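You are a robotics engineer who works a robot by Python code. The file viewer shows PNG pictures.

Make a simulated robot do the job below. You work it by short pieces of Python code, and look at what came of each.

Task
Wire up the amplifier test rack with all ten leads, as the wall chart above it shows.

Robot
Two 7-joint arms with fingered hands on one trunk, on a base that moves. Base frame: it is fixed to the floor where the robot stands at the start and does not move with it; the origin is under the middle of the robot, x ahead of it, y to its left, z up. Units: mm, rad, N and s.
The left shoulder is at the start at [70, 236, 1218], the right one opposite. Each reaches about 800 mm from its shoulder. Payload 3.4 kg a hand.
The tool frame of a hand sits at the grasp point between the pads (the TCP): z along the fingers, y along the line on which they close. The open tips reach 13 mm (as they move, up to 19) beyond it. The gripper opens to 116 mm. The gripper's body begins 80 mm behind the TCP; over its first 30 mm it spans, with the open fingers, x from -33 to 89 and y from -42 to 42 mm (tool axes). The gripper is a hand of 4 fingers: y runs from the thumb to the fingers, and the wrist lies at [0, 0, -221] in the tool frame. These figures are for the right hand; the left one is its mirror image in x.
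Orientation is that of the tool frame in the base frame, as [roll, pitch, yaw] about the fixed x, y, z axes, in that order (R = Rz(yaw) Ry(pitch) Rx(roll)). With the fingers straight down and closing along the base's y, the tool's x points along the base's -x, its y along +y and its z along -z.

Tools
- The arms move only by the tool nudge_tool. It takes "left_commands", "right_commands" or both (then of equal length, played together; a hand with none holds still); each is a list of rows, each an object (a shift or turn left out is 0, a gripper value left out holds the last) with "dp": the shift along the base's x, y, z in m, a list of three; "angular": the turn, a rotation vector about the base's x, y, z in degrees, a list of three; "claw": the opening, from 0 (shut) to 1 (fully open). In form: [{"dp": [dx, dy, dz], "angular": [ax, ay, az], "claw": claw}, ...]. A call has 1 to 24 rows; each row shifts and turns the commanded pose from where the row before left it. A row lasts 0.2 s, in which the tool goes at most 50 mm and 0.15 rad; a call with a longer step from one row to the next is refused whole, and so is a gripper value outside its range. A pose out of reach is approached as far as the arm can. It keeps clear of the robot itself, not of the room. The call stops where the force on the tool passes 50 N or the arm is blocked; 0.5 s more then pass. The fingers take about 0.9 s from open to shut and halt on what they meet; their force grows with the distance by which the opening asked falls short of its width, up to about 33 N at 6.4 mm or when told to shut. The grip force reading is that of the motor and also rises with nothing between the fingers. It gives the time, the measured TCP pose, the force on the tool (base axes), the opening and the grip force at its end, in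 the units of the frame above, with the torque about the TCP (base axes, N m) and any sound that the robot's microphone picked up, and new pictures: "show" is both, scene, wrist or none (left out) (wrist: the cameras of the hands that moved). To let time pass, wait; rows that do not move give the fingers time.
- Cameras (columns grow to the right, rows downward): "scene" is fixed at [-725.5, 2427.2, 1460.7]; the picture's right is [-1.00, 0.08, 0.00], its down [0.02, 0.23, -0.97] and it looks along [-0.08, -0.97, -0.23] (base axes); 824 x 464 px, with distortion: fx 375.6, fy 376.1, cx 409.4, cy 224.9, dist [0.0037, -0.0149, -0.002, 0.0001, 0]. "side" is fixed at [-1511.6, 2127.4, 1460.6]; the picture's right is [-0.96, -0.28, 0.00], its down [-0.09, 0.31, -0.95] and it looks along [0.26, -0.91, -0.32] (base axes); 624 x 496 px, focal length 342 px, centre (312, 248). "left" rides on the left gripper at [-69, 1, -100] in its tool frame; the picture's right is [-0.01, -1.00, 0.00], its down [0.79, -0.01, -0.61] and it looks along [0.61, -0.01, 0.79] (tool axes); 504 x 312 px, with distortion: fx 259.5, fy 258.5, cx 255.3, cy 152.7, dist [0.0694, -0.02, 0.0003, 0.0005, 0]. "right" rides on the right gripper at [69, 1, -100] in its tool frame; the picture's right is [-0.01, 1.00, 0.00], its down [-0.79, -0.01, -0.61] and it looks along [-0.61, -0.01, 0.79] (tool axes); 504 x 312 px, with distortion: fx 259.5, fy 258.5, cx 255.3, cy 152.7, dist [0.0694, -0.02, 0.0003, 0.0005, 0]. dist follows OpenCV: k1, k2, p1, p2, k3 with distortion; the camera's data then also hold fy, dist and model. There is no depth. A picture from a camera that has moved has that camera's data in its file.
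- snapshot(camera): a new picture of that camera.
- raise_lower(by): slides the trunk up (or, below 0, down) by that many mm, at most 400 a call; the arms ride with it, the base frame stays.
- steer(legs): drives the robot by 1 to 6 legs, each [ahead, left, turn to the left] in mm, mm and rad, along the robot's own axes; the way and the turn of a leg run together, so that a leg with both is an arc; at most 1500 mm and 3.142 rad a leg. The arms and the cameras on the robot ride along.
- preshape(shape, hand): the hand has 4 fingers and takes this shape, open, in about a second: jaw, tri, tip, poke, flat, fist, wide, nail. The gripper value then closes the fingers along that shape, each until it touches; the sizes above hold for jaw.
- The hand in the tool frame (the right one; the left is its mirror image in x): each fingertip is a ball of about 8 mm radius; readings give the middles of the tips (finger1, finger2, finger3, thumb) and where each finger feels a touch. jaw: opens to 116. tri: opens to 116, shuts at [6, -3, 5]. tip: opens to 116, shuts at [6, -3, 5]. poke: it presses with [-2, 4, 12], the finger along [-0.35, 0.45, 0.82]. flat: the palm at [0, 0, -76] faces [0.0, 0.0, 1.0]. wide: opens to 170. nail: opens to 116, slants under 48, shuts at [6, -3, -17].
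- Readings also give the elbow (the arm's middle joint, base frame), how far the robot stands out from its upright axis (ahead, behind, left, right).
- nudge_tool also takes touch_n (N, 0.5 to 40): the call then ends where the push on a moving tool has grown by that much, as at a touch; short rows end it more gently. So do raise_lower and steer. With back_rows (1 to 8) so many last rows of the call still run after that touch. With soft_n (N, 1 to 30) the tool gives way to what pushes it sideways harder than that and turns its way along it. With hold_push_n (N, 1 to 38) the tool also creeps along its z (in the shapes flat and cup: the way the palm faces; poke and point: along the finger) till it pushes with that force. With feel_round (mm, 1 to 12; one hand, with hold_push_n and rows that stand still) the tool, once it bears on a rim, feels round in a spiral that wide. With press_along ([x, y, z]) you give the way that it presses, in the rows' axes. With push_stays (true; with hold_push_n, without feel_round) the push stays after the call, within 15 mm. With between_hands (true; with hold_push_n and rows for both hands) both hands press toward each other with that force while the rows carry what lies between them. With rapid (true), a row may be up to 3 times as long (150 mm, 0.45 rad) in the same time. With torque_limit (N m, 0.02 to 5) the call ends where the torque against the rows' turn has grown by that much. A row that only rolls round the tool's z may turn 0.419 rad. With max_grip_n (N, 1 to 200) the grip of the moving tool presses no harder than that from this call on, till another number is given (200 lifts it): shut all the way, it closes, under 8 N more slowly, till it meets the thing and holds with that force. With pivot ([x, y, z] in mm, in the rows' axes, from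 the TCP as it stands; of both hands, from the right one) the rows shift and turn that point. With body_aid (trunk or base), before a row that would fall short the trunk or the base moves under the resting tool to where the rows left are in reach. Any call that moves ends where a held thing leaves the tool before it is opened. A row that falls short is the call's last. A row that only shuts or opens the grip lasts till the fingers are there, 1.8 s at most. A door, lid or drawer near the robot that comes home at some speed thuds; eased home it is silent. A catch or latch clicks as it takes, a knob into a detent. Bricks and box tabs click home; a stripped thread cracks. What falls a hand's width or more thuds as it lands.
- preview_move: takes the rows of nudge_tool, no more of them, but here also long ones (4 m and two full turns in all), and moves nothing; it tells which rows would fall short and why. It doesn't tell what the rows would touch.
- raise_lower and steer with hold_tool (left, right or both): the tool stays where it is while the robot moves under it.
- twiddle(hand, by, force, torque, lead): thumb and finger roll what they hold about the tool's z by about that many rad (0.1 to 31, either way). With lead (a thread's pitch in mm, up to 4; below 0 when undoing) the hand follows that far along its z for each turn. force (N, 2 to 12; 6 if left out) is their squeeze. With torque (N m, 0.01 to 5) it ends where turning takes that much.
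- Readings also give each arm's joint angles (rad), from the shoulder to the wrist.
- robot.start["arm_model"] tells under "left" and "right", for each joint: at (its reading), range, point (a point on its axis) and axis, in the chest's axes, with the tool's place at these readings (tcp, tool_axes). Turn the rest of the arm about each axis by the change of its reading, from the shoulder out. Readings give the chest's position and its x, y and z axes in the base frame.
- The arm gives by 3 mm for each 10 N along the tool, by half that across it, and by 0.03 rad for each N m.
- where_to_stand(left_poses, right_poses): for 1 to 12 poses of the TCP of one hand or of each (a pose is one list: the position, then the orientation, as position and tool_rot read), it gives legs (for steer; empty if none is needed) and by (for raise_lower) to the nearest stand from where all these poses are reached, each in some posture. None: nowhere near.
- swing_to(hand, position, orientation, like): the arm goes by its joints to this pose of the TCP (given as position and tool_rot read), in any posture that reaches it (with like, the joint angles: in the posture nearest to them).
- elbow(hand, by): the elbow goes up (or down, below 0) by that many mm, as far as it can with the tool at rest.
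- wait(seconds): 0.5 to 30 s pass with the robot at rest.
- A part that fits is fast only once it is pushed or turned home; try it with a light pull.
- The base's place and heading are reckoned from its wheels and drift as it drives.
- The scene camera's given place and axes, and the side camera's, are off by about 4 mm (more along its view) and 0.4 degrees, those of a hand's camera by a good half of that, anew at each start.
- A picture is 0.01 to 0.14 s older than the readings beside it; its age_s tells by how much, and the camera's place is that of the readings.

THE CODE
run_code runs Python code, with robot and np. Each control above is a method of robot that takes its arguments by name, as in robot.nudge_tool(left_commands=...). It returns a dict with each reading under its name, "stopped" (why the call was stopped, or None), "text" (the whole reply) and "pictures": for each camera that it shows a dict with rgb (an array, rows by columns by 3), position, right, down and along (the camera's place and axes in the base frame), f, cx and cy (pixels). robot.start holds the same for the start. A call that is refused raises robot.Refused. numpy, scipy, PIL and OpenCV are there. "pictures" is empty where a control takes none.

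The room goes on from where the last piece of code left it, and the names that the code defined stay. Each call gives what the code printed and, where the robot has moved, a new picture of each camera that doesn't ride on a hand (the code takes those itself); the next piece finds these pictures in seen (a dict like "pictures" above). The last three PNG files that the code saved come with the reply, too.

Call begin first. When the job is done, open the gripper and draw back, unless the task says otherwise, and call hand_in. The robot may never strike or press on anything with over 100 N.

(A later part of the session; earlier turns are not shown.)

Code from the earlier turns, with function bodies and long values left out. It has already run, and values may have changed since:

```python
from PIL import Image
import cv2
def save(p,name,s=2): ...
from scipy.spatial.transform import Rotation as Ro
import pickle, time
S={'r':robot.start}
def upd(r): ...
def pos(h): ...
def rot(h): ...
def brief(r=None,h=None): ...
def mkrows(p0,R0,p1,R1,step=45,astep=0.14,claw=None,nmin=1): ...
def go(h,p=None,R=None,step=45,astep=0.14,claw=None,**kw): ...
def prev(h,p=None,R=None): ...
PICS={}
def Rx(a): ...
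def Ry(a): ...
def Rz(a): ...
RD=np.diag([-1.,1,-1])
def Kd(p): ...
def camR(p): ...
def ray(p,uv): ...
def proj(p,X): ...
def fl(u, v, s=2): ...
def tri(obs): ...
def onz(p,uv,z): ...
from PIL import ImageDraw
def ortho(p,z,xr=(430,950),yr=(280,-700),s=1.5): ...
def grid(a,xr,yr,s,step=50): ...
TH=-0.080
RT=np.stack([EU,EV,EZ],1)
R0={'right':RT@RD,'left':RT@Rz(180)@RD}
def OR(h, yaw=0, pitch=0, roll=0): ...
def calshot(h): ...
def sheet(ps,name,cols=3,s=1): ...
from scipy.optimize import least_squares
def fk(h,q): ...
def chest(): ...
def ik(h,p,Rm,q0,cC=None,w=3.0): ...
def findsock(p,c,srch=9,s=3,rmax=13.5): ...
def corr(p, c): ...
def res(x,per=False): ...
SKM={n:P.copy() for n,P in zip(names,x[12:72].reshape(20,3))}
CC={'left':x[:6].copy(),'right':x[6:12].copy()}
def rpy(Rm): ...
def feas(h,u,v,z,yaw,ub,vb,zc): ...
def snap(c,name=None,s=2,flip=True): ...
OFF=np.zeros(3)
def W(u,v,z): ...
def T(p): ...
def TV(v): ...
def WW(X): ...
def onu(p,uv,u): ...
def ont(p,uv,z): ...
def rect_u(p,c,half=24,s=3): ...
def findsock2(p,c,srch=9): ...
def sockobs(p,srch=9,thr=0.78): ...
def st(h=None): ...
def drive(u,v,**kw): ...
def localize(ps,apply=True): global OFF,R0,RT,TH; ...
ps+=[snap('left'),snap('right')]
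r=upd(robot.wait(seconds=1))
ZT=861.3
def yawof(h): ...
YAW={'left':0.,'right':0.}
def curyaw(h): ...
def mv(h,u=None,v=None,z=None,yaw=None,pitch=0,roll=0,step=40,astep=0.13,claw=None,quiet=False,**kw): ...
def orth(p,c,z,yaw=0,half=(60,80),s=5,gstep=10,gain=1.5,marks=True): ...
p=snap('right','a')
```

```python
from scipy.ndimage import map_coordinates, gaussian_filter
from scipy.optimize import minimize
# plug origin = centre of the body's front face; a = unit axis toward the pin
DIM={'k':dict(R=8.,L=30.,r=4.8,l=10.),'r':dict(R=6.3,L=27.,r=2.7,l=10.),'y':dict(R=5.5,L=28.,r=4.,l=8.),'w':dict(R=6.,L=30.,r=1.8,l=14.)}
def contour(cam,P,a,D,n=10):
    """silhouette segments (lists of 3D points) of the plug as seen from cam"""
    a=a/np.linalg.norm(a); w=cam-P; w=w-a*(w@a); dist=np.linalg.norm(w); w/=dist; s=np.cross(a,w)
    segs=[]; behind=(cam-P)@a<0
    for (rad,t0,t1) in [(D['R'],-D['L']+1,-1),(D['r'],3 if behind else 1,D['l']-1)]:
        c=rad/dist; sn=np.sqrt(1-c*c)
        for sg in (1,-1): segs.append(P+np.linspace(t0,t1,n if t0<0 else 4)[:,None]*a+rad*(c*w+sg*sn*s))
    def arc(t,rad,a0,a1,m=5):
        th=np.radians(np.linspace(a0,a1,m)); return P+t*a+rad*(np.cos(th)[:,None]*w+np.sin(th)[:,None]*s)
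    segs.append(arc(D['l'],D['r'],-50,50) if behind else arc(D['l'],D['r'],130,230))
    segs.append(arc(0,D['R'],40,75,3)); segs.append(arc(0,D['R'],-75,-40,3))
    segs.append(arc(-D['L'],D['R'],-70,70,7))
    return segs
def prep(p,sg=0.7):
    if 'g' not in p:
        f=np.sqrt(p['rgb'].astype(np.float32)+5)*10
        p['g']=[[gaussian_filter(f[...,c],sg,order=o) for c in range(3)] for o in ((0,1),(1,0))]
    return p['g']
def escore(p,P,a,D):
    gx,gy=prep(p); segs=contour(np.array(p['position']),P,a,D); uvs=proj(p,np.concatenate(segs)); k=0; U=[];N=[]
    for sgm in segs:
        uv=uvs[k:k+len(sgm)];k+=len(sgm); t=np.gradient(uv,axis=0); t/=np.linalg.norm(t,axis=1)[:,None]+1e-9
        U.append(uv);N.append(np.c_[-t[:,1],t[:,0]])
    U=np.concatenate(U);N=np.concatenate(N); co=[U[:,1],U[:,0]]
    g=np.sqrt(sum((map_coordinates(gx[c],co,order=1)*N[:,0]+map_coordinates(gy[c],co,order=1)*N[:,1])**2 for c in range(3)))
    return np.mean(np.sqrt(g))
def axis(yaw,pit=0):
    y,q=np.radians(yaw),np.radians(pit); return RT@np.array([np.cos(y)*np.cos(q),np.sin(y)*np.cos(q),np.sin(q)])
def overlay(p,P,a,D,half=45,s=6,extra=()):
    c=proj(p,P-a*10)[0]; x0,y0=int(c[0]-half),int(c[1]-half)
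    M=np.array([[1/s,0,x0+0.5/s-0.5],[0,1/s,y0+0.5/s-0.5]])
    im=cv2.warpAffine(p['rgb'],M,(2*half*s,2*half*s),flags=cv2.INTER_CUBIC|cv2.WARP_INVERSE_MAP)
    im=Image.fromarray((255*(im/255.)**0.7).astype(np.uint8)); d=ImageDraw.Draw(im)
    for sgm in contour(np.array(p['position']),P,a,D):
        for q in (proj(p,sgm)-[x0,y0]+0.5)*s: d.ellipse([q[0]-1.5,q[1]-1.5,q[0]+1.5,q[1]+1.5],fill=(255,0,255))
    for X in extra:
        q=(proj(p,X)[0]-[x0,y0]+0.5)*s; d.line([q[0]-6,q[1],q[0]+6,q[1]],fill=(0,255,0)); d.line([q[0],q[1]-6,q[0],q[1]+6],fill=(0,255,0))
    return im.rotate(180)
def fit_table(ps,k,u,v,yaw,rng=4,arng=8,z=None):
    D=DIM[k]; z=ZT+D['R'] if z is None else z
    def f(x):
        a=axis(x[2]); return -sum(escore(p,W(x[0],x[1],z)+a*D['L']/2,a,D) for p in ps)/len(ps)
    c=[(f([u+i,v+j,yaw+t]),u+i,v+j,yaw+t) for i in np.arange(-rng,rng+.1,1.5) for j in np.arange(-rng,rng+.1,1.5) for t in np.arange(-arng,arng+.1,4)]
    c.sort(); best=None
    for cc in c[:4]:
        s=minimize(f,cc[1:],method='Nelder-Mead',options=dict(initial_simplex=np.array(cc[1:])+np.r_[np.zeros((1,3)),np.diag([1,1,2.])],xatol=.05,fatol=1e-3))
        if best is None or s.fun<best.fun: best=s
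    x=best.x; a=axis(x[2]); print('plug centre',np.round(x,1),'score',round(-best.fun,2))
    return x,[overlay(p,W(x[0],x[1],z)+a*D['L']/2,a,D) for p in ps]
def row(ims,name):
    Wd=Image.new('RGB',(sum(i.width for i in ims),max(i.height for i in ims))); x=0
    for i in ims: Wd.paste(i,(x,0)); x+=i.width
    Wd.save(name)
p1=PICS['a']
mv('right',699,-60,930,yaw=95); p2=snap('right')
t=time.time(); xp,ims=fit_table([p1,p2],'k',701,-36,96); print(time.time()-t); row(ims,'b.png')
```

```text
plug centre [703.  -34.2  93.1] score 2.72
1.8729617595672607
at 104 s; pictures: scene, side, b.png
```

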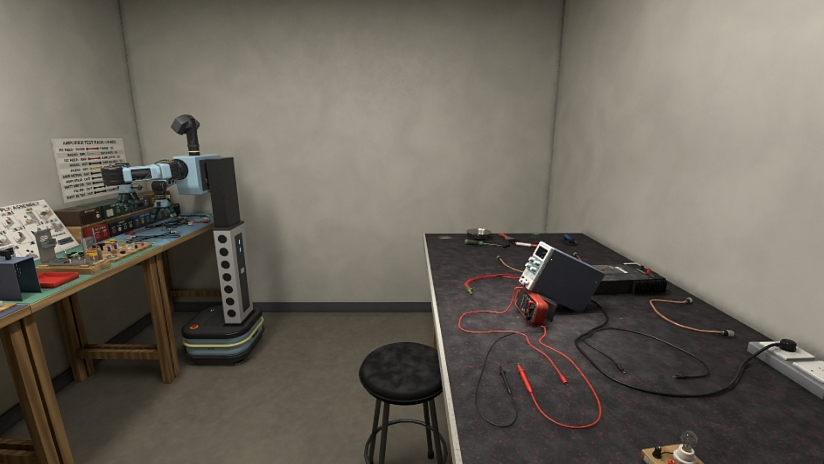

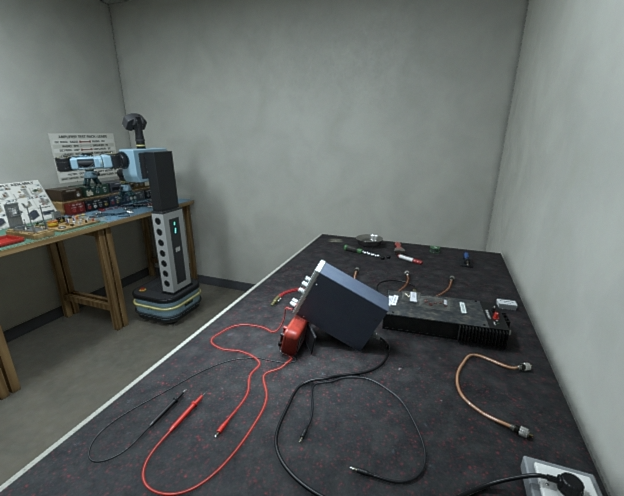

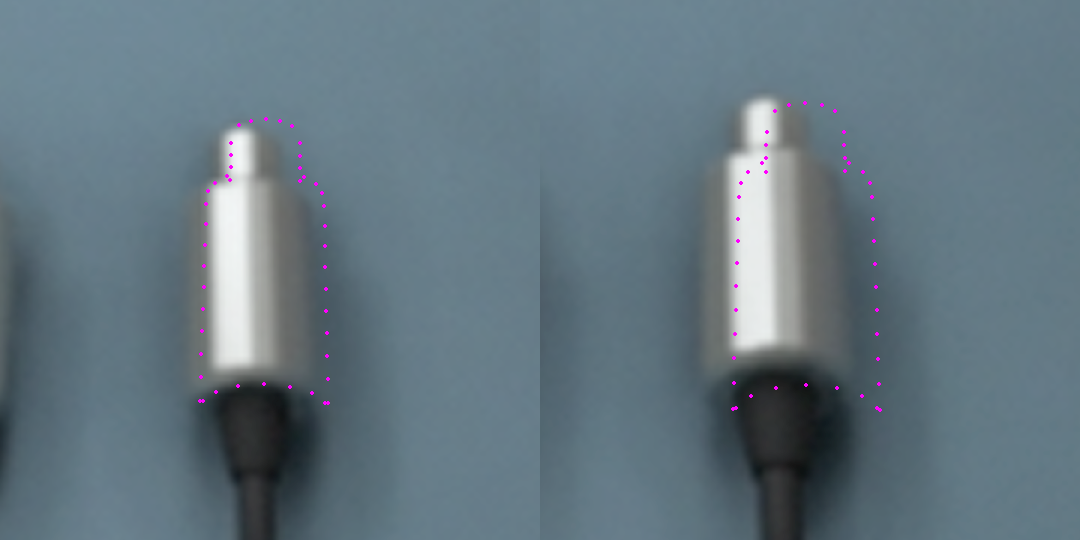

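```python
def prep(p,sg=0.7):
    if 'gc' not in p:
        f=gaussian_filter(p['rgb'].astype(np.float32),(0.5,0.5,0))
        c=(f[...,2]-f[...,0]+0.3*(f[...,1]-f[...,0]))/(f.sum(2)+25)
        c=np.tanh((c-0.03)/0.15)
        p['c']=c; p['gc']=[gaussian_filter(c,sg,order=o) for o in ((0,1),(1,0))]
    return p['gc']
def escore(p,P,a,D):
    gx,gy=prep(p); segs=contour(np.array(p['position']),P,a,D)
    behind=(np.array(p['position'])-P)@a<0
    segs=segs[:-1]
    if behind:
        w=np.array(p['position'])-P; w=w-a*(w@a); w/=np.linalg.norm(w); s=np.cross(a,w)
        for a0,a1 in ((100,135),(-135,-100)):
            th=np.radians(np.linspace(a0,a1,3)); segs.append(P-D['L']*a+D['R']*(np.cos(th)[:,None]*w+np.sin(th)[:,None]*s))
    uvs=proj(p,np.concatenate(segs)); k=0; U=[];N=[]; cen=proj(p,P-a*D['L']/2)[0]; Wt=[]
    for i,sgm in enumerate(segs):
        uv=uvs[k:k+len(sgm)];k+=len(sgm); t=np.gradient(uv,axis=0); t/=np.linalg.norm(t,axis=1)[:,None]+1e-9
        n=np.c_[-t[:,1],t[:,0]]
        if np.sum(n*(uv-cen))<0: n=-n
        U.append(uv);N.append(n); Wt.append(np.full(len(uv),2. if i==4 else 1.))
    U=np.concatenate(U);N=np.concatenate(N); co=[U[:,1],U[:,0]]
    g=map_coordinates(gx,co,order=1)*N[:,0]+map_coordinates(gy,co,order=1)*N[:,1]
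    return 20*np.average(g,weights=np.concatenate(Wt))
for pp in (p1,p2):
    xp,ims=fit_table([pp],'k',701,-36,96)
xp,ims=fit_table([p1,p2],'k',701,-36,96)
c=np.clip((p2['c']+0.5)*170,0,255).astype(np.uint8)[::-1,::-1]
row(ims+[Image.fromarray(c).convert('RGB')],'b.png')
```

```text
plug centre [700.8 -35.8  93.9] score 3.11
plug centre [698.9 -33.6  94.1] score 3.01
plug centre [699.7 -34.9  94.3] score 2.33
at 104 s; pictures: b.png
```

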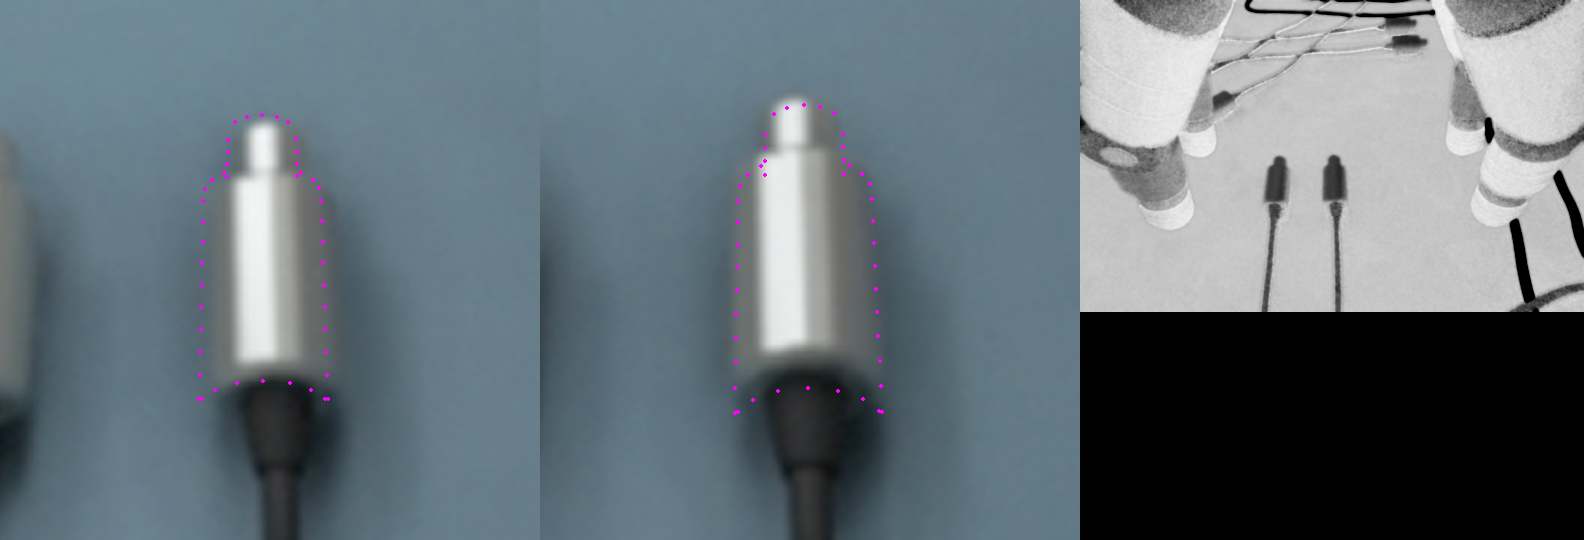

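```python
def tips(h): print('tips',np.array(S['r'][h+'_fingertips']).tolist(),[ (k,v) for k,v in S['r'].items() if k.startswith(h) and 'touch' in k or 'sound' in k or 'feel' in k])
def down(h,k,xp,back=19,op=None):
    D=DIM[k]; d=np.array([np.cos(np.radians(xp[2])),np.sin(np.radians(xp[2]))])
    c=np.array(xp[:2])+d*(D['L']/2-back-19)
    op=op or 2*D['R']+9
    mv(h,c[0],c[1],905,yaw=xp[2],claw=op/116)
    upd(robot.nudge_tool(**{h+'_commands':[{'claw':op/116}]}))
    mv(h,c[0],c[1],884,yaw=xp[2],step=10,touch_n=8)
    e=c-T(pos(h))[:2]; dp=RT@np.array([e[0],e[1],0])/1000
    r=upd(robot.nudge_tool(**{h+'_commands':[{'dp':[0,0,-0.002]}]*8},touch_n=2.5))
    print('down: err',np.round(c-T(pos(h))[:2],1),'z',round(T(pos(h))[2],1),'touch' if r['stopped'] else 'NO TOUCH')
    return r
down('right','k',[699.8,-34.7,94])
snap('right','a')
r=upd(robot.nudge_tool(right_commands=[{'claw':0}])); print(r['text'])
snap('right','b')
```

```text
down: err [-2.   0.3] z 874.2 touch
time_s: 110.7
left_position: [734.2, 141.9, 1057.2]
left_tool_rot: [-3.139, 0.003, -0.079]
left_wrist_force: [0.0, -0.3, -0.2]
left_mean force: [-0.04, -0.09, -0.02]
left_torque: [-0.01, 0.02, 0.01]
left_width: 30.3
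left_grip_force: 0.1
left_shape: jaw
left_fingertips: [[-19.8, 22.4, 4.0], [18.6, 22.1, 3.7], [18.7, -23.3, 5.0], [-19.3, -23.0, 4.5]]
left_joint angles: [1.513, 1.117, -1.48, 2.288, 1.578, -1.62, -0.407]
left_elbow: [608.1, 415.4, 1265.1]
right_position: [696.0, -112.8, 874.6]
right_tool_rot: [3.137, -0.001, -1.575]
right_wrist_force: [0.9, 0.9, 2.5]
right_mean force: [0.35, 0.29, 2.54]
right_torque: [-0.05, -0.04, 0.05]
right_width: 1.2
right_grip_force: 32.8
right_shape: jaw
right_fingertips: [[18.7, 6.0, 5.4], [-19.2, 12.3, 3.8], [-18.9, -12.0, 3.9], [18.5, -7.7, 5.1]]
right_touch: [-, [-18.2, 8.3, 4.0], [-18.9, -7.9, 4.5], [18.0, -6.0, 11.9]]
right_joint angles: [1.246, 0.504, -1.826, 1.955, 1.143, -1.314, -1.665]
right_elbow: [640.8, -398.5, 1183.7]
right joints allow a turn about the tool's z of: [5.76, -1.396]
trunk travel left (down, up): [-780.0, 160.0]
robot x, y, heading: [356.7, -33.2, -0.074]
stands out: [410.0, 263.0, 532.0, 407.0]
chest position: [361.4, -33.2, 1272.5]
chest axes: [[0.9974, -0.0724, -0.0025], [0.0724, 0.9974, -0.0008], [0.0026, 0.0006, 1.0]]
at 111 s; pictures: scene, side, a.png, b.png
```

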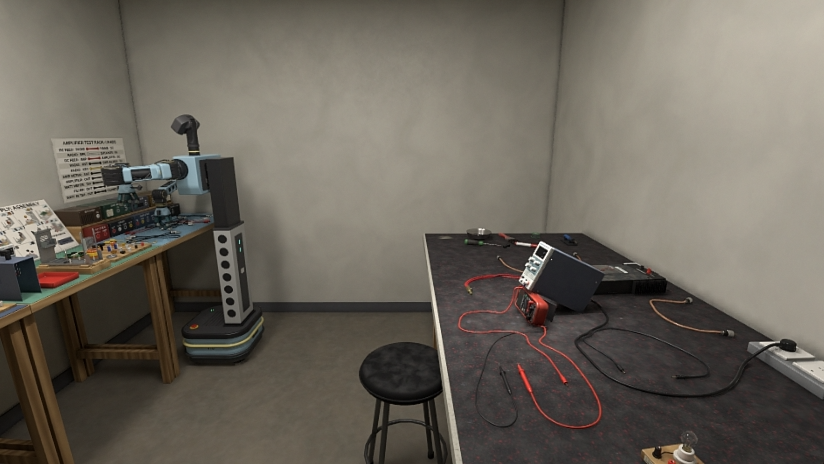

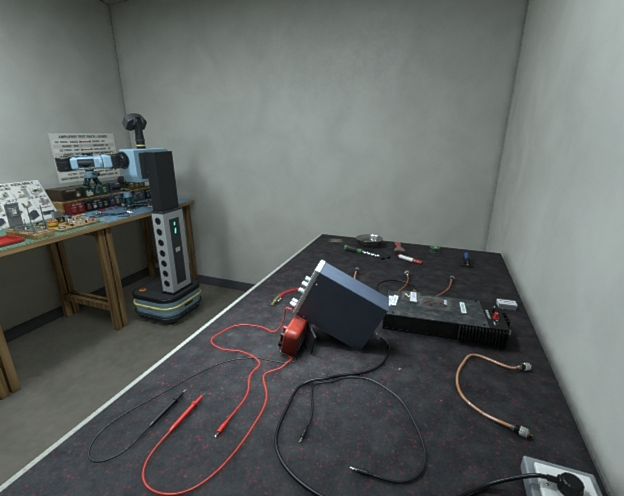

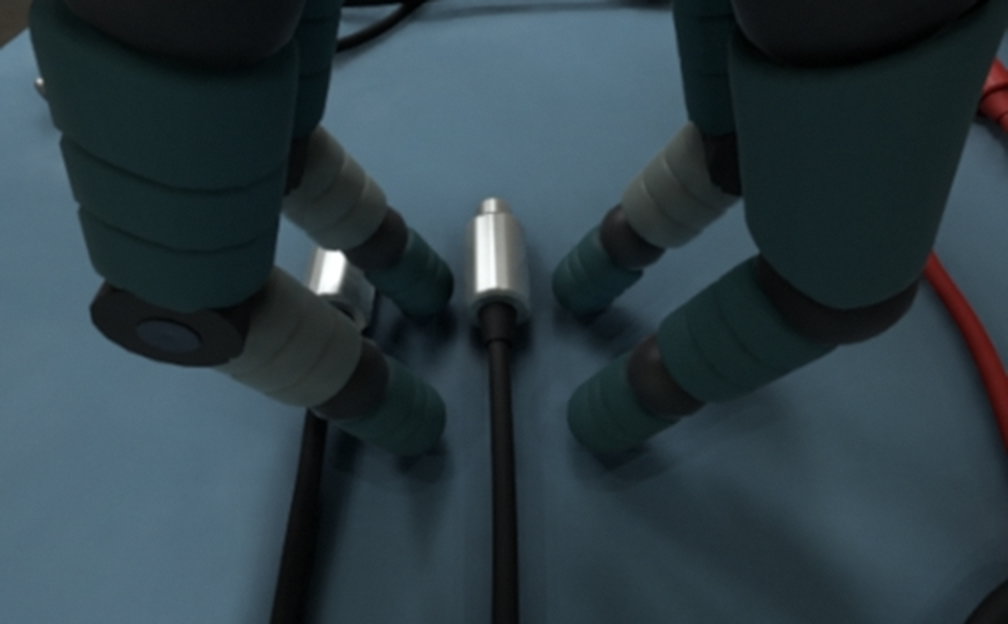

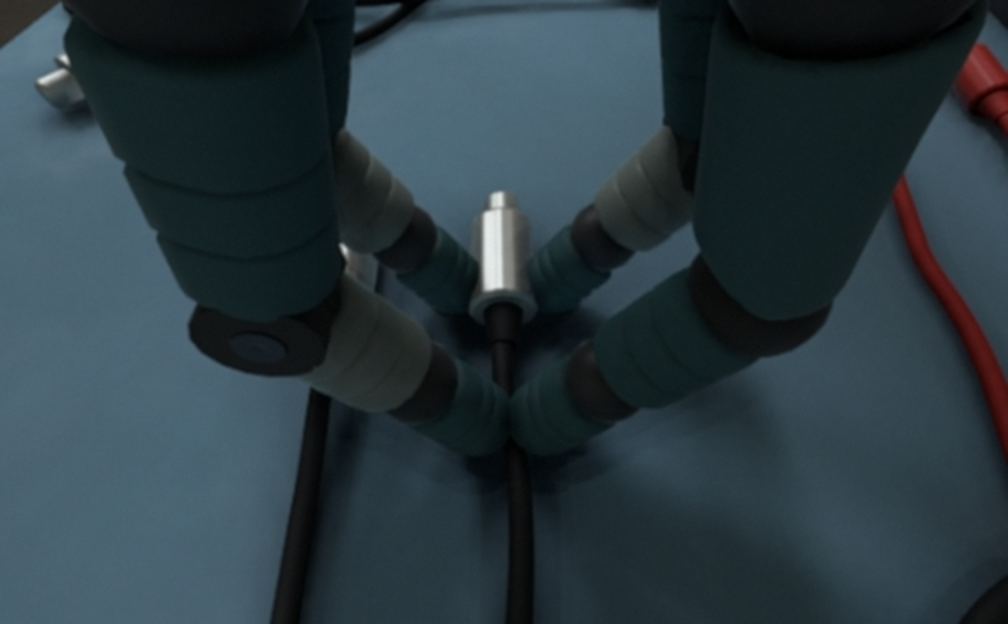

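```python
r=upd(robot.nudge_tool(right_commands=[{'dp':[0,0,0.008]}]*7)); st('right'); tips('right')
pa=snap('right')
mv('right',740,-150,940,yaw=50,step=25,astep=0.1); st('right'); pb=snap('right')
mv('left',740,120,1040,yaw=-80,pitch=15); st('left')
pc=snap('left','a')
sheet([pa,pb],'b.png',cols=2)
```

```text
right T [703.5 -58.8 930.6] elb [ 671. -361. 1208.] F [-0.2  0.5 -2.1] w 1.3 g 32.6 q [ 1.33  0.55 -1.74  2.06  1.25 -1.41 -1.65]
t 112.6 stop None chest z 1272.5
tips [[18.7, 6.0, 5.4], [-19.2, 12.3, 3.8], [-18.9, -12.0, 3.9], [18.5, -7.7, 5.1]] [('right_touch', [None, [-19.0, 8.0, 3.8], [-18.8, -7.8, 4.0], None])]
right T [ 740.2 -150.7  940. ] elb [ 629. -427. 1218.] F [-0.4  0.9  0.5] w 1.3 g 33.4 q [ 1.3   0.85 -1.65  2.09  1.27 -1.42 -1.16]
t 115.0 stop None chest z 1272.6
left T [ 740.1  120.2 1042.2] elb [ 595.  452. 1254.] F [ 0.2 -0.6 -1.1] w 30.3 g 0.0 q [ 1.43  1.03 -1.48  2.25  1.54 -1.33 -1.76]
t 117.8 stop None chest z 1272.7
at 118 s; pictures: scene, side, a.png, b.png
```

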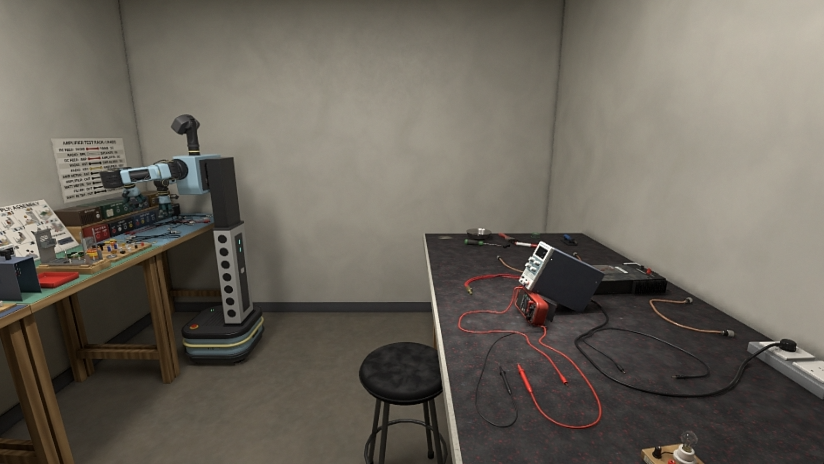

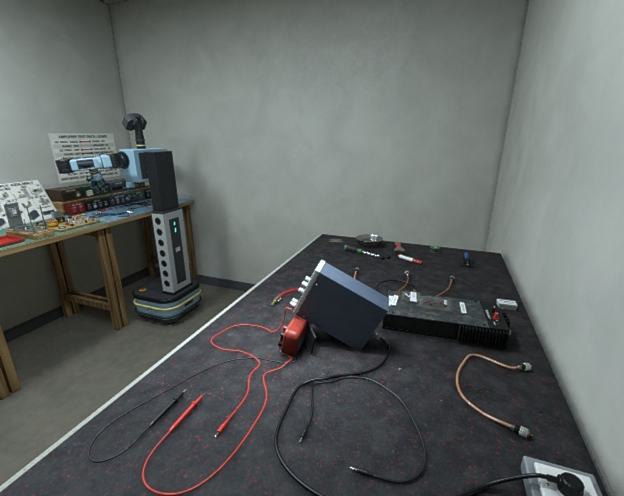

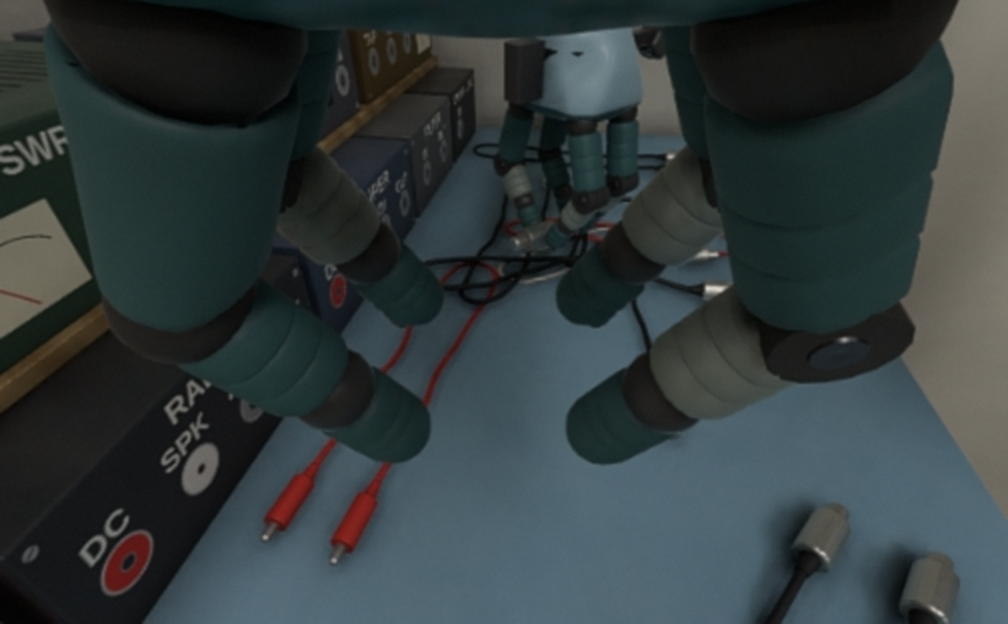

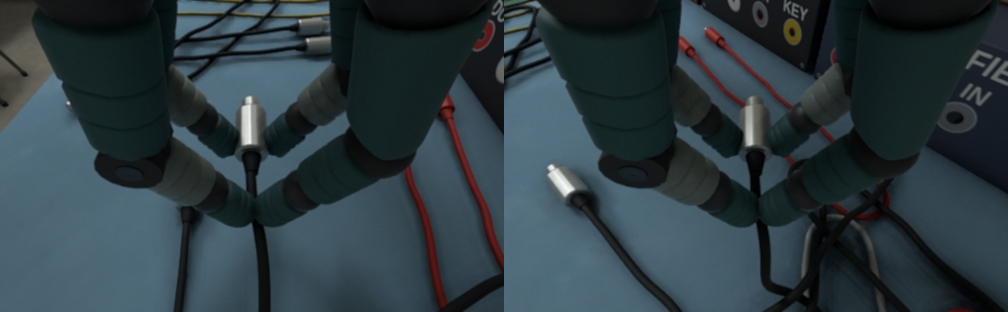

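```python
mv('right',800,-320,925,yaw=0,step=25,astep=0.1); st('right')
upd(robot.preshape(shape='jaw',hand='left'))
mv('left',790,-50,1000,yaw=-90,pitch=20,claw=1)
mv('left',800,-150,950,yaw=-90,pitch=30); st('left')
pl=snap('left','a'); pr=snap('right','b')
```

```text
right T [ 798.4 -321.7  922.9] elb [ 553. -487. 1229.] F [ 0.3  0.9 -0.5] w 1.4 g 32.7 q [ 1.24  1.19 -1.57  1.85  1.36 -1.31 -0.88]
t 120.6 stop None chest z 1273.5
left T [ 799.8 -150.5  950.6] elb [ 687.  246. 1179.] F [-0.2 -0.6 -1. ] w 115.8 g 0.0 q [ 1.22  0.16 -1.56  1.44  1.39 -0.98 -1.9 ]
t 124.9 stop None chest z 1272.8
at 125 s; pictures: scene, side, a.png, b.png
```

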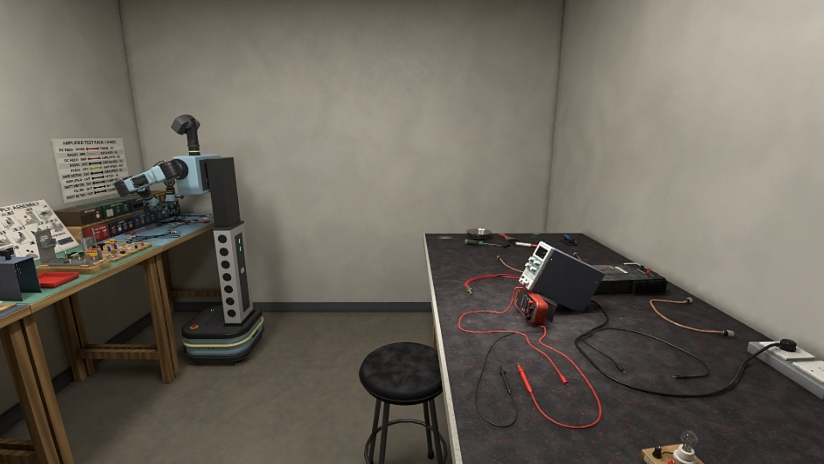

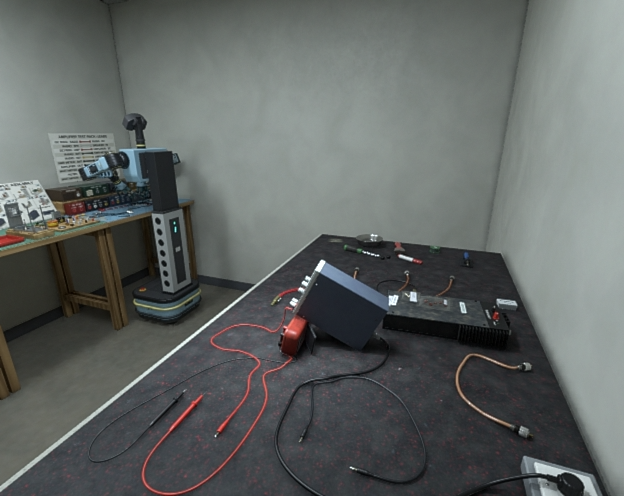

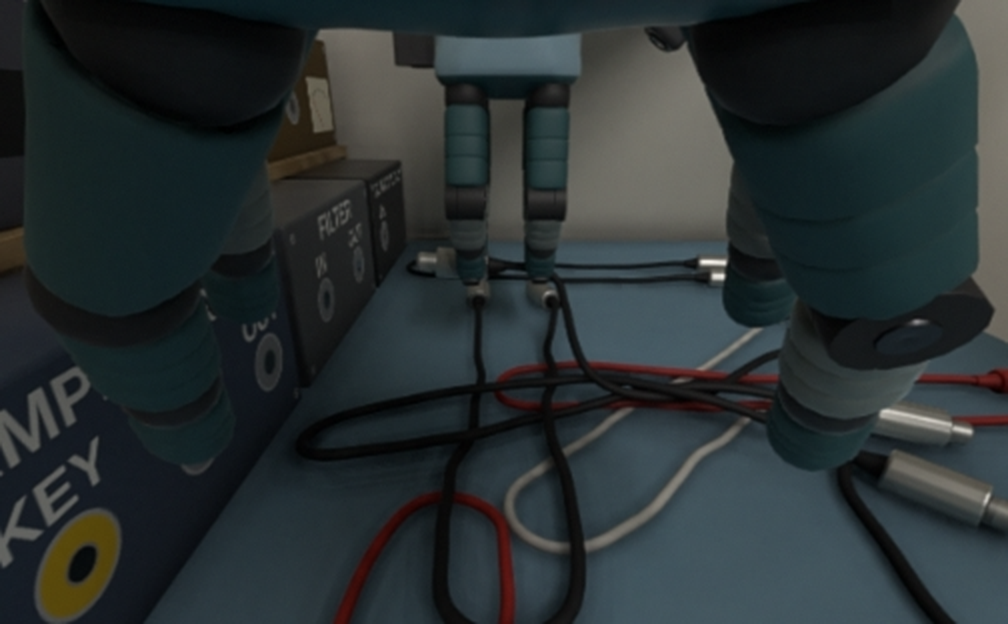

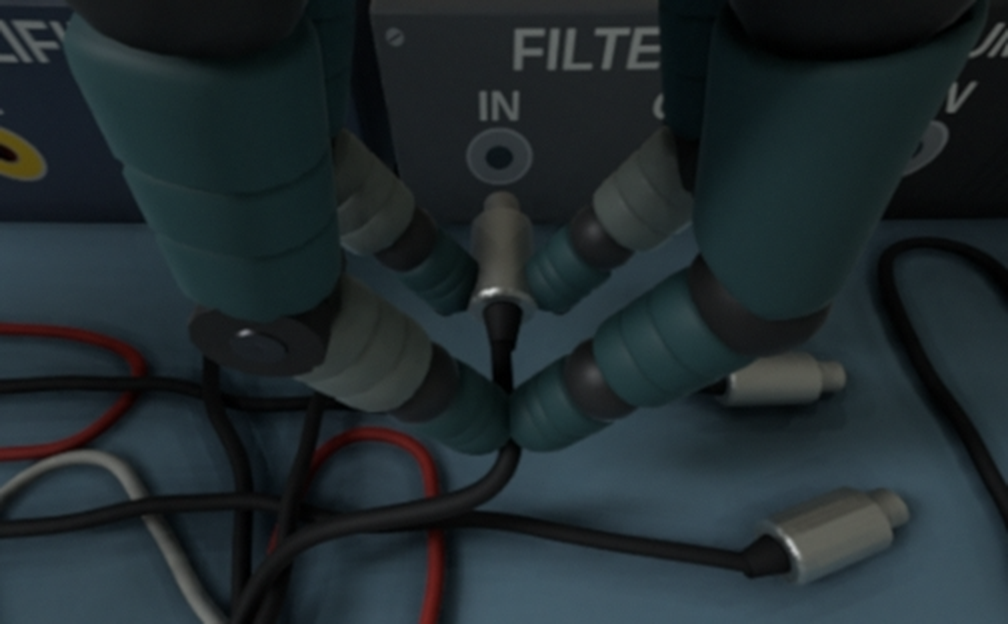

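```python
def camtool(p): return p['tR'].T@(p['position']-p['tp']), camR(p)@p['tR']
for p in [p1,p2,pa,pb,pr]:
    a,b=camtool(p); print(a,b[2],b[0])
for p in ps[::2]+[pl]:
    a,b=camtool(p); print(a,b[2],b[0])
print(seen.keys(), robot.snapshot(camera='right').keys())
SG={'right':-1,'left':1}
def inhand_pose(p,h,x):
    """x: ahead of TCP (front face), tool y, tool z, yaw, pitch(deg; + = tip up)"""
    P=np.array([SG[h]*x[0],x[1],x[2]]); y,q=np.radians(x[3]),np.radians(x[4])
    a=np.array([SG[h]*np.cos(y)*np.cos(q),np.sin(y)*np.cos(q),-np.sin(q)])
    return p['tp']+p['tR']@P,p['tR']@a
def fit_hand(p,h,k,x0,free=(0,1,3),prior=(4,2,1,6,6)):
    D=DIM[k]; x0=np.array(x0,float); free=list(free)
    def f(y):
        x=x0.copy();x[free]=y; P,a=inhand_pose(p,h,x); return -escore(p,P,a,D)+0.05*np.sum(((x-x0)/prior)**2)
    best=None
    for dx in (-3,0,3):
        y0=x0[free].copy(); y0[0]+=dx
        s=minimize(f,y0,method='Nelder-Mead',options=dict(initial_simplex=y0+np.r_[np.zeros((1,len(free))),np.diag(np.array([1.5,1,1,3,3.])[free])],xatol=.03,fatol=1e-3))
        if best is None or s.fun<best.fun: best=s
    x=x0.copy();x[free]=best.x; print('in hand',np.round(x,1),'score',round(-best.fun,2)); return x
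xh=fit_hand(pa,'right','k',[38,0,4.2,0,0])
xh2=fit_hand(pb,'right','k',[38,0,4.2,0,0])
P,a=inhand_pose(pr,'right',xh)
row([overlay(pa,*inhand_pose(pa,'right',xh),DIM['k']),overlay(pr,P,a,DIM['k']),overlay(pl,P,a,DIM['k'],half=30,s=9)],'b.png')
```

```text
[ 68.175   0.971 -95.543] [-0.604 -0.005  0.797] [-0.007  1.     0.001]
[ 64.951   2.739 -94.041] [-0.605 -0.004  0.796] [-0.008  1.    -0.001]
[ 66.955   3.312 -95.838] [-0.604 -0.006  0.797] [-0.011  1.    -0.001]
[ 66.098   2.002 -95.032] [-0.604 -0.003  0.797] [-0.008  1.    -0.002]
[ 66.47    3.339 -96.345] [-0.604 -0.004  0.797] [-0.009  1.    -0.001]
[ -66.71    -0.329 -100.156] [ 0.607 -0.008  0.795] [-0.009 -1.    -0.004]
[ -66.902   -1.01  -100.414] [ 0.605 -0.01   0.796] [-0.01  -1.    -0.005]
[ -68.335   -1.797 -101.913] [ 0.605 -0.008  0.796] [-0.011 -1.    -0.002]
dict_keys(['scene', 'side']) dict_keys(['stopped', 'text', 'taken', 'pictures'])
in hand [39.8  0.7  4.2 -0.4  0. ] score 2.76
in hand [39.9 -0.   4.2  0.9  0. ] score 2.14
at 125 s; pictures: b.png
```

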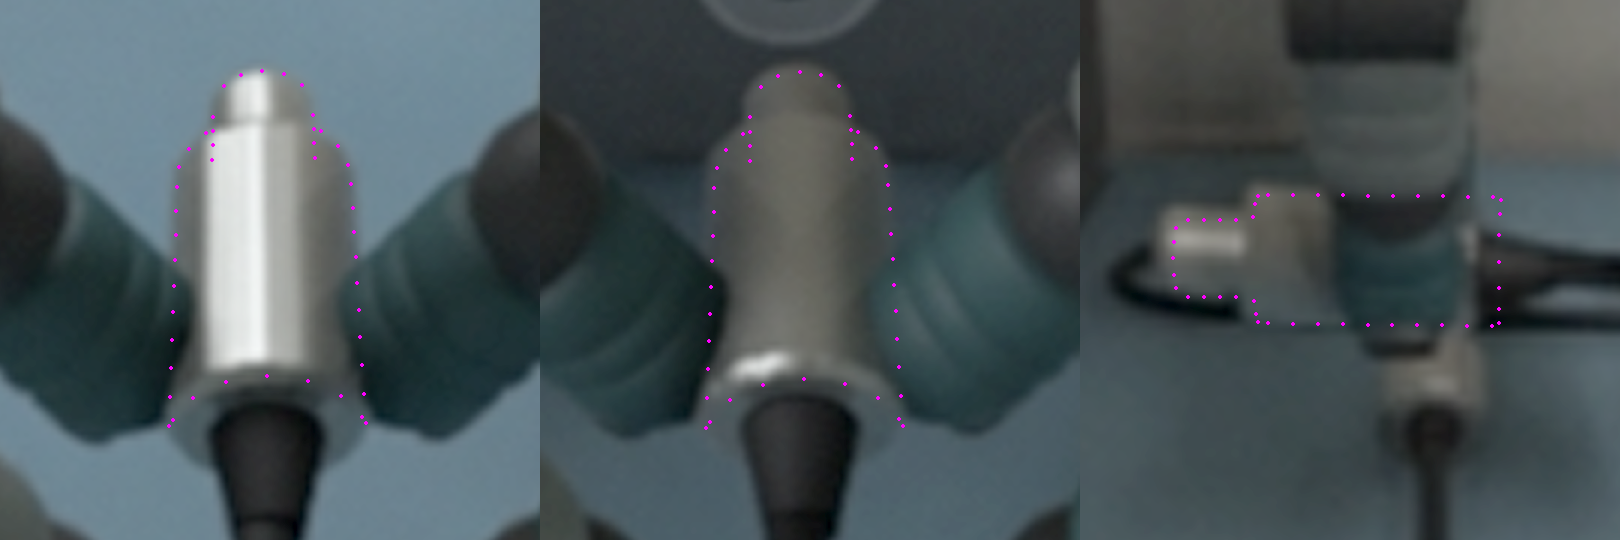

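```python
DIM['k']=dict(R=8.3,L=28.5,r=5.,l=10.5)
NOM={'right':dict(position=np.array([69,1,-100.]),right=[-0.009,1,0.0],down=[-0.795,-0.007,-0.607],along=[-0.607,-0.005,0.795]),
     'left':dict(position=np.array([-69,1,-100.]),right=[-0.009,-1,0.0],down=[0.795,-0.007,-0.607],along=[0.607,-0.005,0.795])}
CT={}
for h in NOM:
    q=corr(NOM[h],CC[h]); CT[h]=(q['position'],camR(q)); print(h,CT[h])
def setcam(p,C,Rc):
    h=p['h']; p['position']=C; p['right'],p['down'],p['along']=Rc
    p['tR']=Rc.T@CT[h][1]; p['tp']=C-p['tR']@CT[h][0]; return p
def snap(c,name=None,s=2):
    p=corr(robot.snapshot(camera=c)['pictures'][c],CC[c]); p['h']=c
    C2=pos(c)+rot(c)@CT[c][0]; Rc2=CT[c][1]@rot(c).T; Rc=camR(p)
    Rc=Ro.from_rotvec(0.4*Ro.from_matrix(Rc2@Rc.T).as_rotvec()).as_matrix()@Rc
    setcam(p,0.5*(p['position']+C2),Rc)
    if name:
        PICS[name]=p
        Image.fromarray(p['rgb']).rotate(180).resize((int(504*s),int(312*s)),Image.LANCZOS).save(name+'.png')
    return p
def refine(p,must=None,thr=0.8,srch=6):
    o=sockobs(p,srch=srch,thr=thr)
    if not o or (must and must not in [a[0] for a in o]): print('refine: not seen',must,[a[0] for a in o]); 
    if not o: return p,[]
    P=WW([SKM[n] for n,_,_ in o]); U=np.array([a[1] for a in o])
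    s=least_squares(lambda x:np.r_[((proj(corr(p,x),P)-U)/0.2).ravel(),x[:3]/.0015,x[3:]/.9],np.zeros(6),x_scale=[.002]*3+[1]*3,loss='soft_l1')
    q=corr(p,s.x); setcam(q,q['position'],camR(q)); return q,[a[0] for a in o]
def rel(h,du=0,dv=0,dz=0,n=1,**kw):
    dp=list(RT@np.array([du,dv,dz],float)/1000/n)
    return upd(robot.nudge_tool(**{h+'_commands':[{'dp':dp}]*n},**kw))
def tipnow(p,h,k,xh):
    P,a=inhand_pose(p,h,xh); return T(P+a*DIM[k]['l']),TV(a)
def align(h,k,sock,xh,standoff=24,it=3):
    Sx=SKM[sock]
    for i in range(it):
        p,seenn=refine(snap(h),sock); tip,a=tipnow(p,h,k,xh); e=Sx-[standoff,0,0]-tip
        print('align err',np.round(e,2),'axis yaw/pitch',np.round(np.degrees([a[1],a[2]]),1),seenn)
        if np.hypot(e[1],e[2])<0.45 and abs(e[0])<2.5 or i==it-1: break
        rel(h,*e,n=int(np.ceil(np.linalg.norm(e)/10)))
    return p,e
pr=snap('right')
for pp in (pa,pb): setcam(pp,pp['position'],camR(pp))
xh=fit_hand(pa,'right','k',[38,0,4.2,0,0]); xh=fit_hand(pb,'right','k',[38,0,4.2,0,0])
Sx=SKM['FI_IN']
mv('right',Sx[0]-24-10.5-xh[0],Sx[1],Sx[2]+xh[2],yaw=0,step=15)
p,e=align('right','k','FI_IN',xh)
pl=snap('left'); P,a=inhand_pose(p,'right',xh)
row([overlay(p,P,a,DIM['k'],half=60,s=4,extra=[WW(Sx)]),overlay(pl,P,a,DIM['k'],half=48,s=5,extra=[WW(Sx)])],'b.png')
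```

```text
right (array([ 66.453,   2.851, -95.905]), array([[-0.008,  1.   , -0.001],
       [-0.797, -0.006, -0.605],
       [-0.605, -0.004,  0.797]]))
left (array([ -67.754,   -0.11 , -100.967]), array([[-0.012, -1.   , -0.003],
       [ 0.796, -0.008, -0.606],
       [ 0.606, -0.009,  0.796]]))
in hand [39.8  0.6  4.2 -0.2  0. ] score 2.6
in hand [39.8  0.6  4.2  4.4  0. ] score 2.21
align err [-0.97 -3.3  -0.82] axis yaw/pitch [ 4.  -0.3] ['A_IN', 'FI_IN']
align err [ 0.02  0.55 -0.69] axis yaw/pitch [ 4.  -0.1] ['A_IN', 'FI_IN']
align err [-0.04  0.6  -0.05] axis yaw/pitch [ 4.  -0.2] ['A_IN', 'FI_IN']
at 128 s; pictures: scene, side, b.png
```

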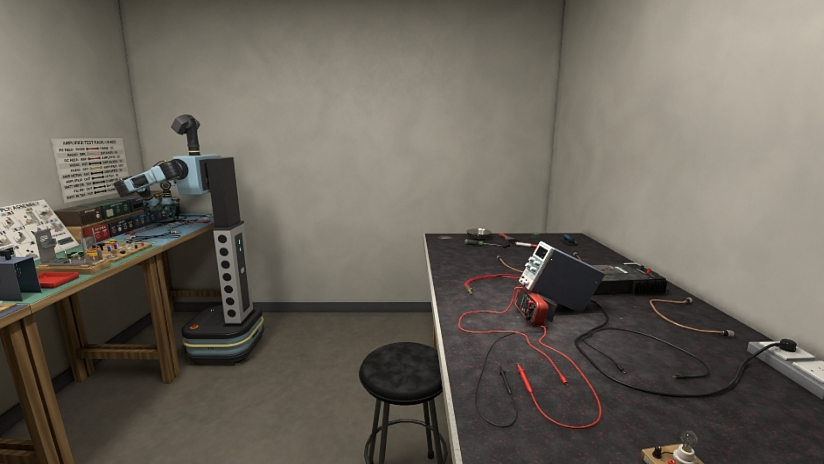

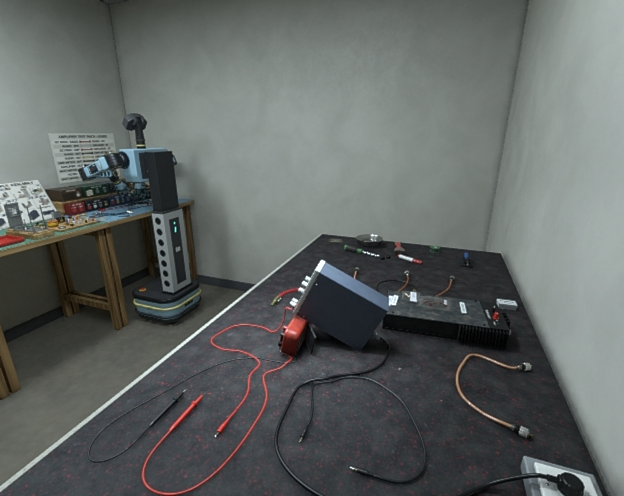

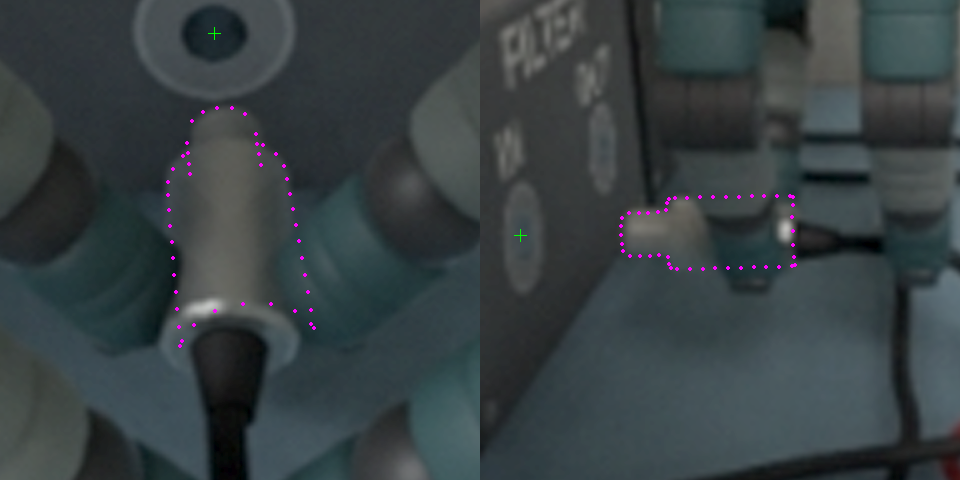

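```python
xh=np.array([39.8,0.5,4.2,0,0])
p,e=align('right','k','FI_IN',xh)
u0=T(p['tp'])[0]; tip0=tipnow(p,'right','k',xh)[0]
def depth(h): return T(pos(h))[0]-u0+tip0[0]-Sx[0]
rel('right',du=18,n=3)
r=rel('right',du=22,n=16,touch_n=4); print(r['stopped'],'depth',depth('right')); st('right'); tips('right')
print([l for l in r['text'].split('\n') if not l.startswith(('left','right','chest','trunk','robot','stands'))])
p=snap('right');pl=snap('left'); P,a=inhand_pose(p,'right',xh)
row([overlay(p,P,a,DIM['k'],half=60,s=4,extra=[WW(Sx)]),overlay(pl,P,a,DIM['k'],half=48,s=5,extra=[WW(Sx)])],'b.png')
```

```text
align err [-0.09  1.53 -0.04] axis yaw/pitch [-0.4 -0.2] ['A_IN', 'FI_IN']
align err [-0.1   0.5   0.09] axis yaw/pitch [-0.4 -0.2] ['A_IN', 'FI_IN']
align err [-0.15  0.12  0.07] axis yaw/pitch [-0.4 -0.2] ['A_IN', 'FI_IN']
stopped in row 10 (right hand): the force on the tool changed by as much as was asked; the commanded pose now lies on the row's line, as far along as the tool got depth 3.753472532595538
right T [ 856.3 -318.8  900.4] elb [ 599. -456. 1218.] F [-1.  -0.5 -0.9] w 1.4 g 32.9 q [ 1.25  0.99 -1.6   1.54  1.4  -1.27 -0.98]
t 132.6 stop stopped in row 10 (right hand): the force on the tool changed by as much as was asked; the commanded pose now lies on the row's line, as far along as the tool got chest z 1272.8
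tips [[18.7, 6.0, 5.4], [-19.2, 12.3, 3.8], [-18.9, -12.0, 3.9], [19.1, -7.1, 4.9]] [('right_touch', [None, [-18.3, 7.7, 3.2], [-18.9, -7.6, 4.1], None])]
['time_s: 132.6', "stopped in row 10 (right hand): the force on the tool changed by as much as was asked; the commanded pose now lies on the row's line, as far along as the tool got"]
at 133 s; pictures: scene, side, b.png
```

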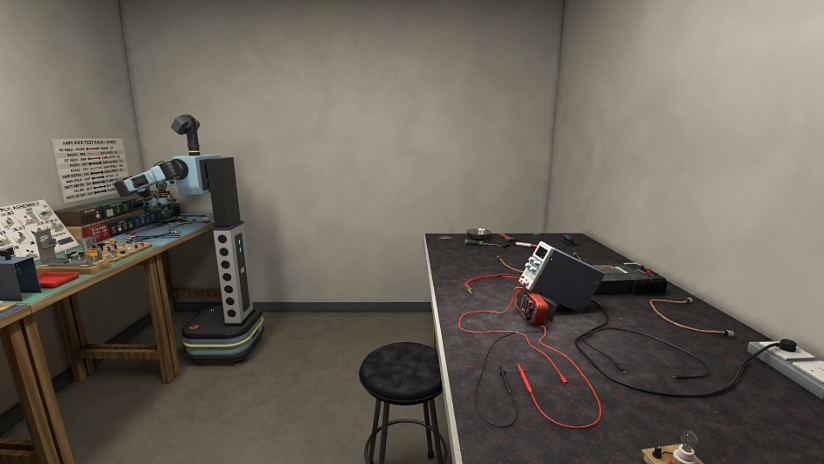

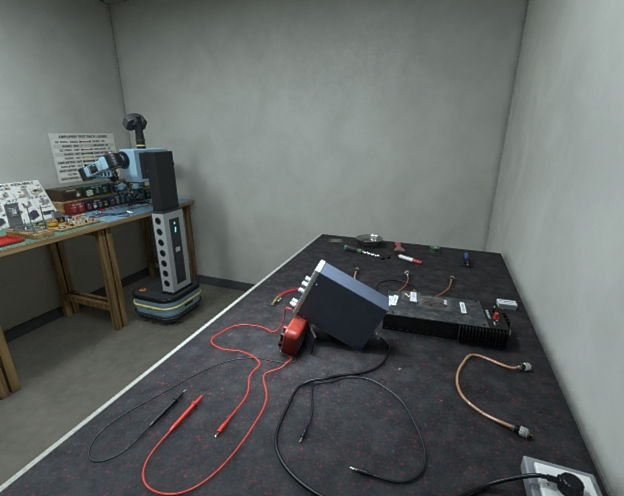

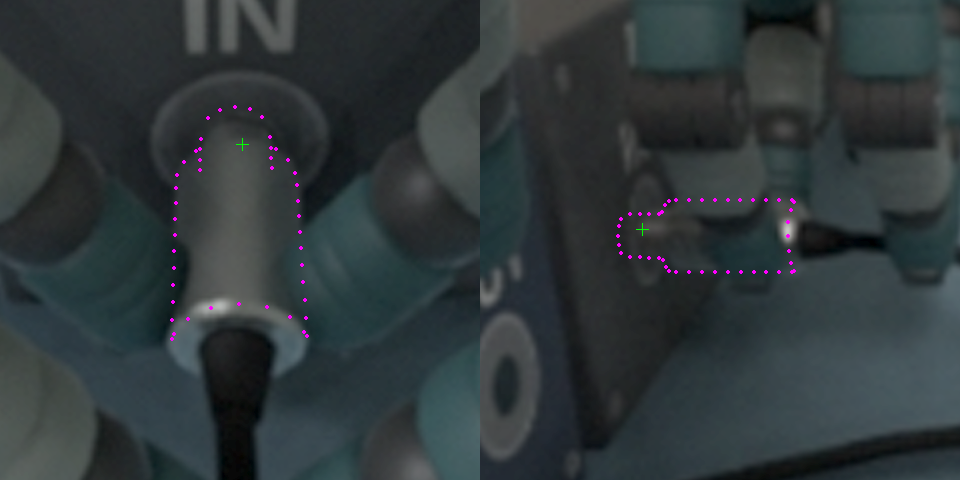

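```python
def extra(r): return [l for l in r['text'].split('\n') if not l.startswith(('left','right','chest','trunk','robot','stands','time_s'))]
def push(h,F,n=5,**kw):
    r=upd(robot.nudge_tool(**{h+'_commands':[{'dp':[0,0,0]}]*n},hold_push_n=F,press_along=[float(a) for a in RT[:,0]],**kw))
    print('push',F,'depth',round(depth(h),1),'F',np.round(TV(r.get(h+'_mean force',r[h+'_wrist_force'])),1),'T',np.round(T(pos(h)),1),extra(r)); return r
r=push('right',8); r=push('right',12); r=push('right',16); tips('right')
p=snap('right');pl=snap('left'); P,a=inhand_pose(p,'right',xh)
row([overlay(p,P,a,DIM['k'],half=60,s=4,extra=[WW(Sx)]),overlay(pl,P,a,DIM['k'],half=48,s=5,extra=[WW(Sx)])],'b.png')
```

```text
push 8 depth 4.6 F [-3.8 -0.8  0.2] T [ 857.2 -318.6  901. ] []
push 12 depth 5.3 F [-8.  -0.8  0.6] T [ 857.9 -318.7  901.8] []
push 16 depth 7.4 F [-12.7  -0.8   0.9] T [ 860.  -319.4  900.9] []
tips [[18.7, 6.0, 5.4], [-19.2, 12.3, 3.8], [-18.9, -12.0, 3.9], [19.1, -7.1, 4.9]] [('right_touch', [None, [-18.5, 8.3, 4.8], [-19.9, -8.8, 3.9], None])]
at 139 s; pictures: scene, side, b.png
```

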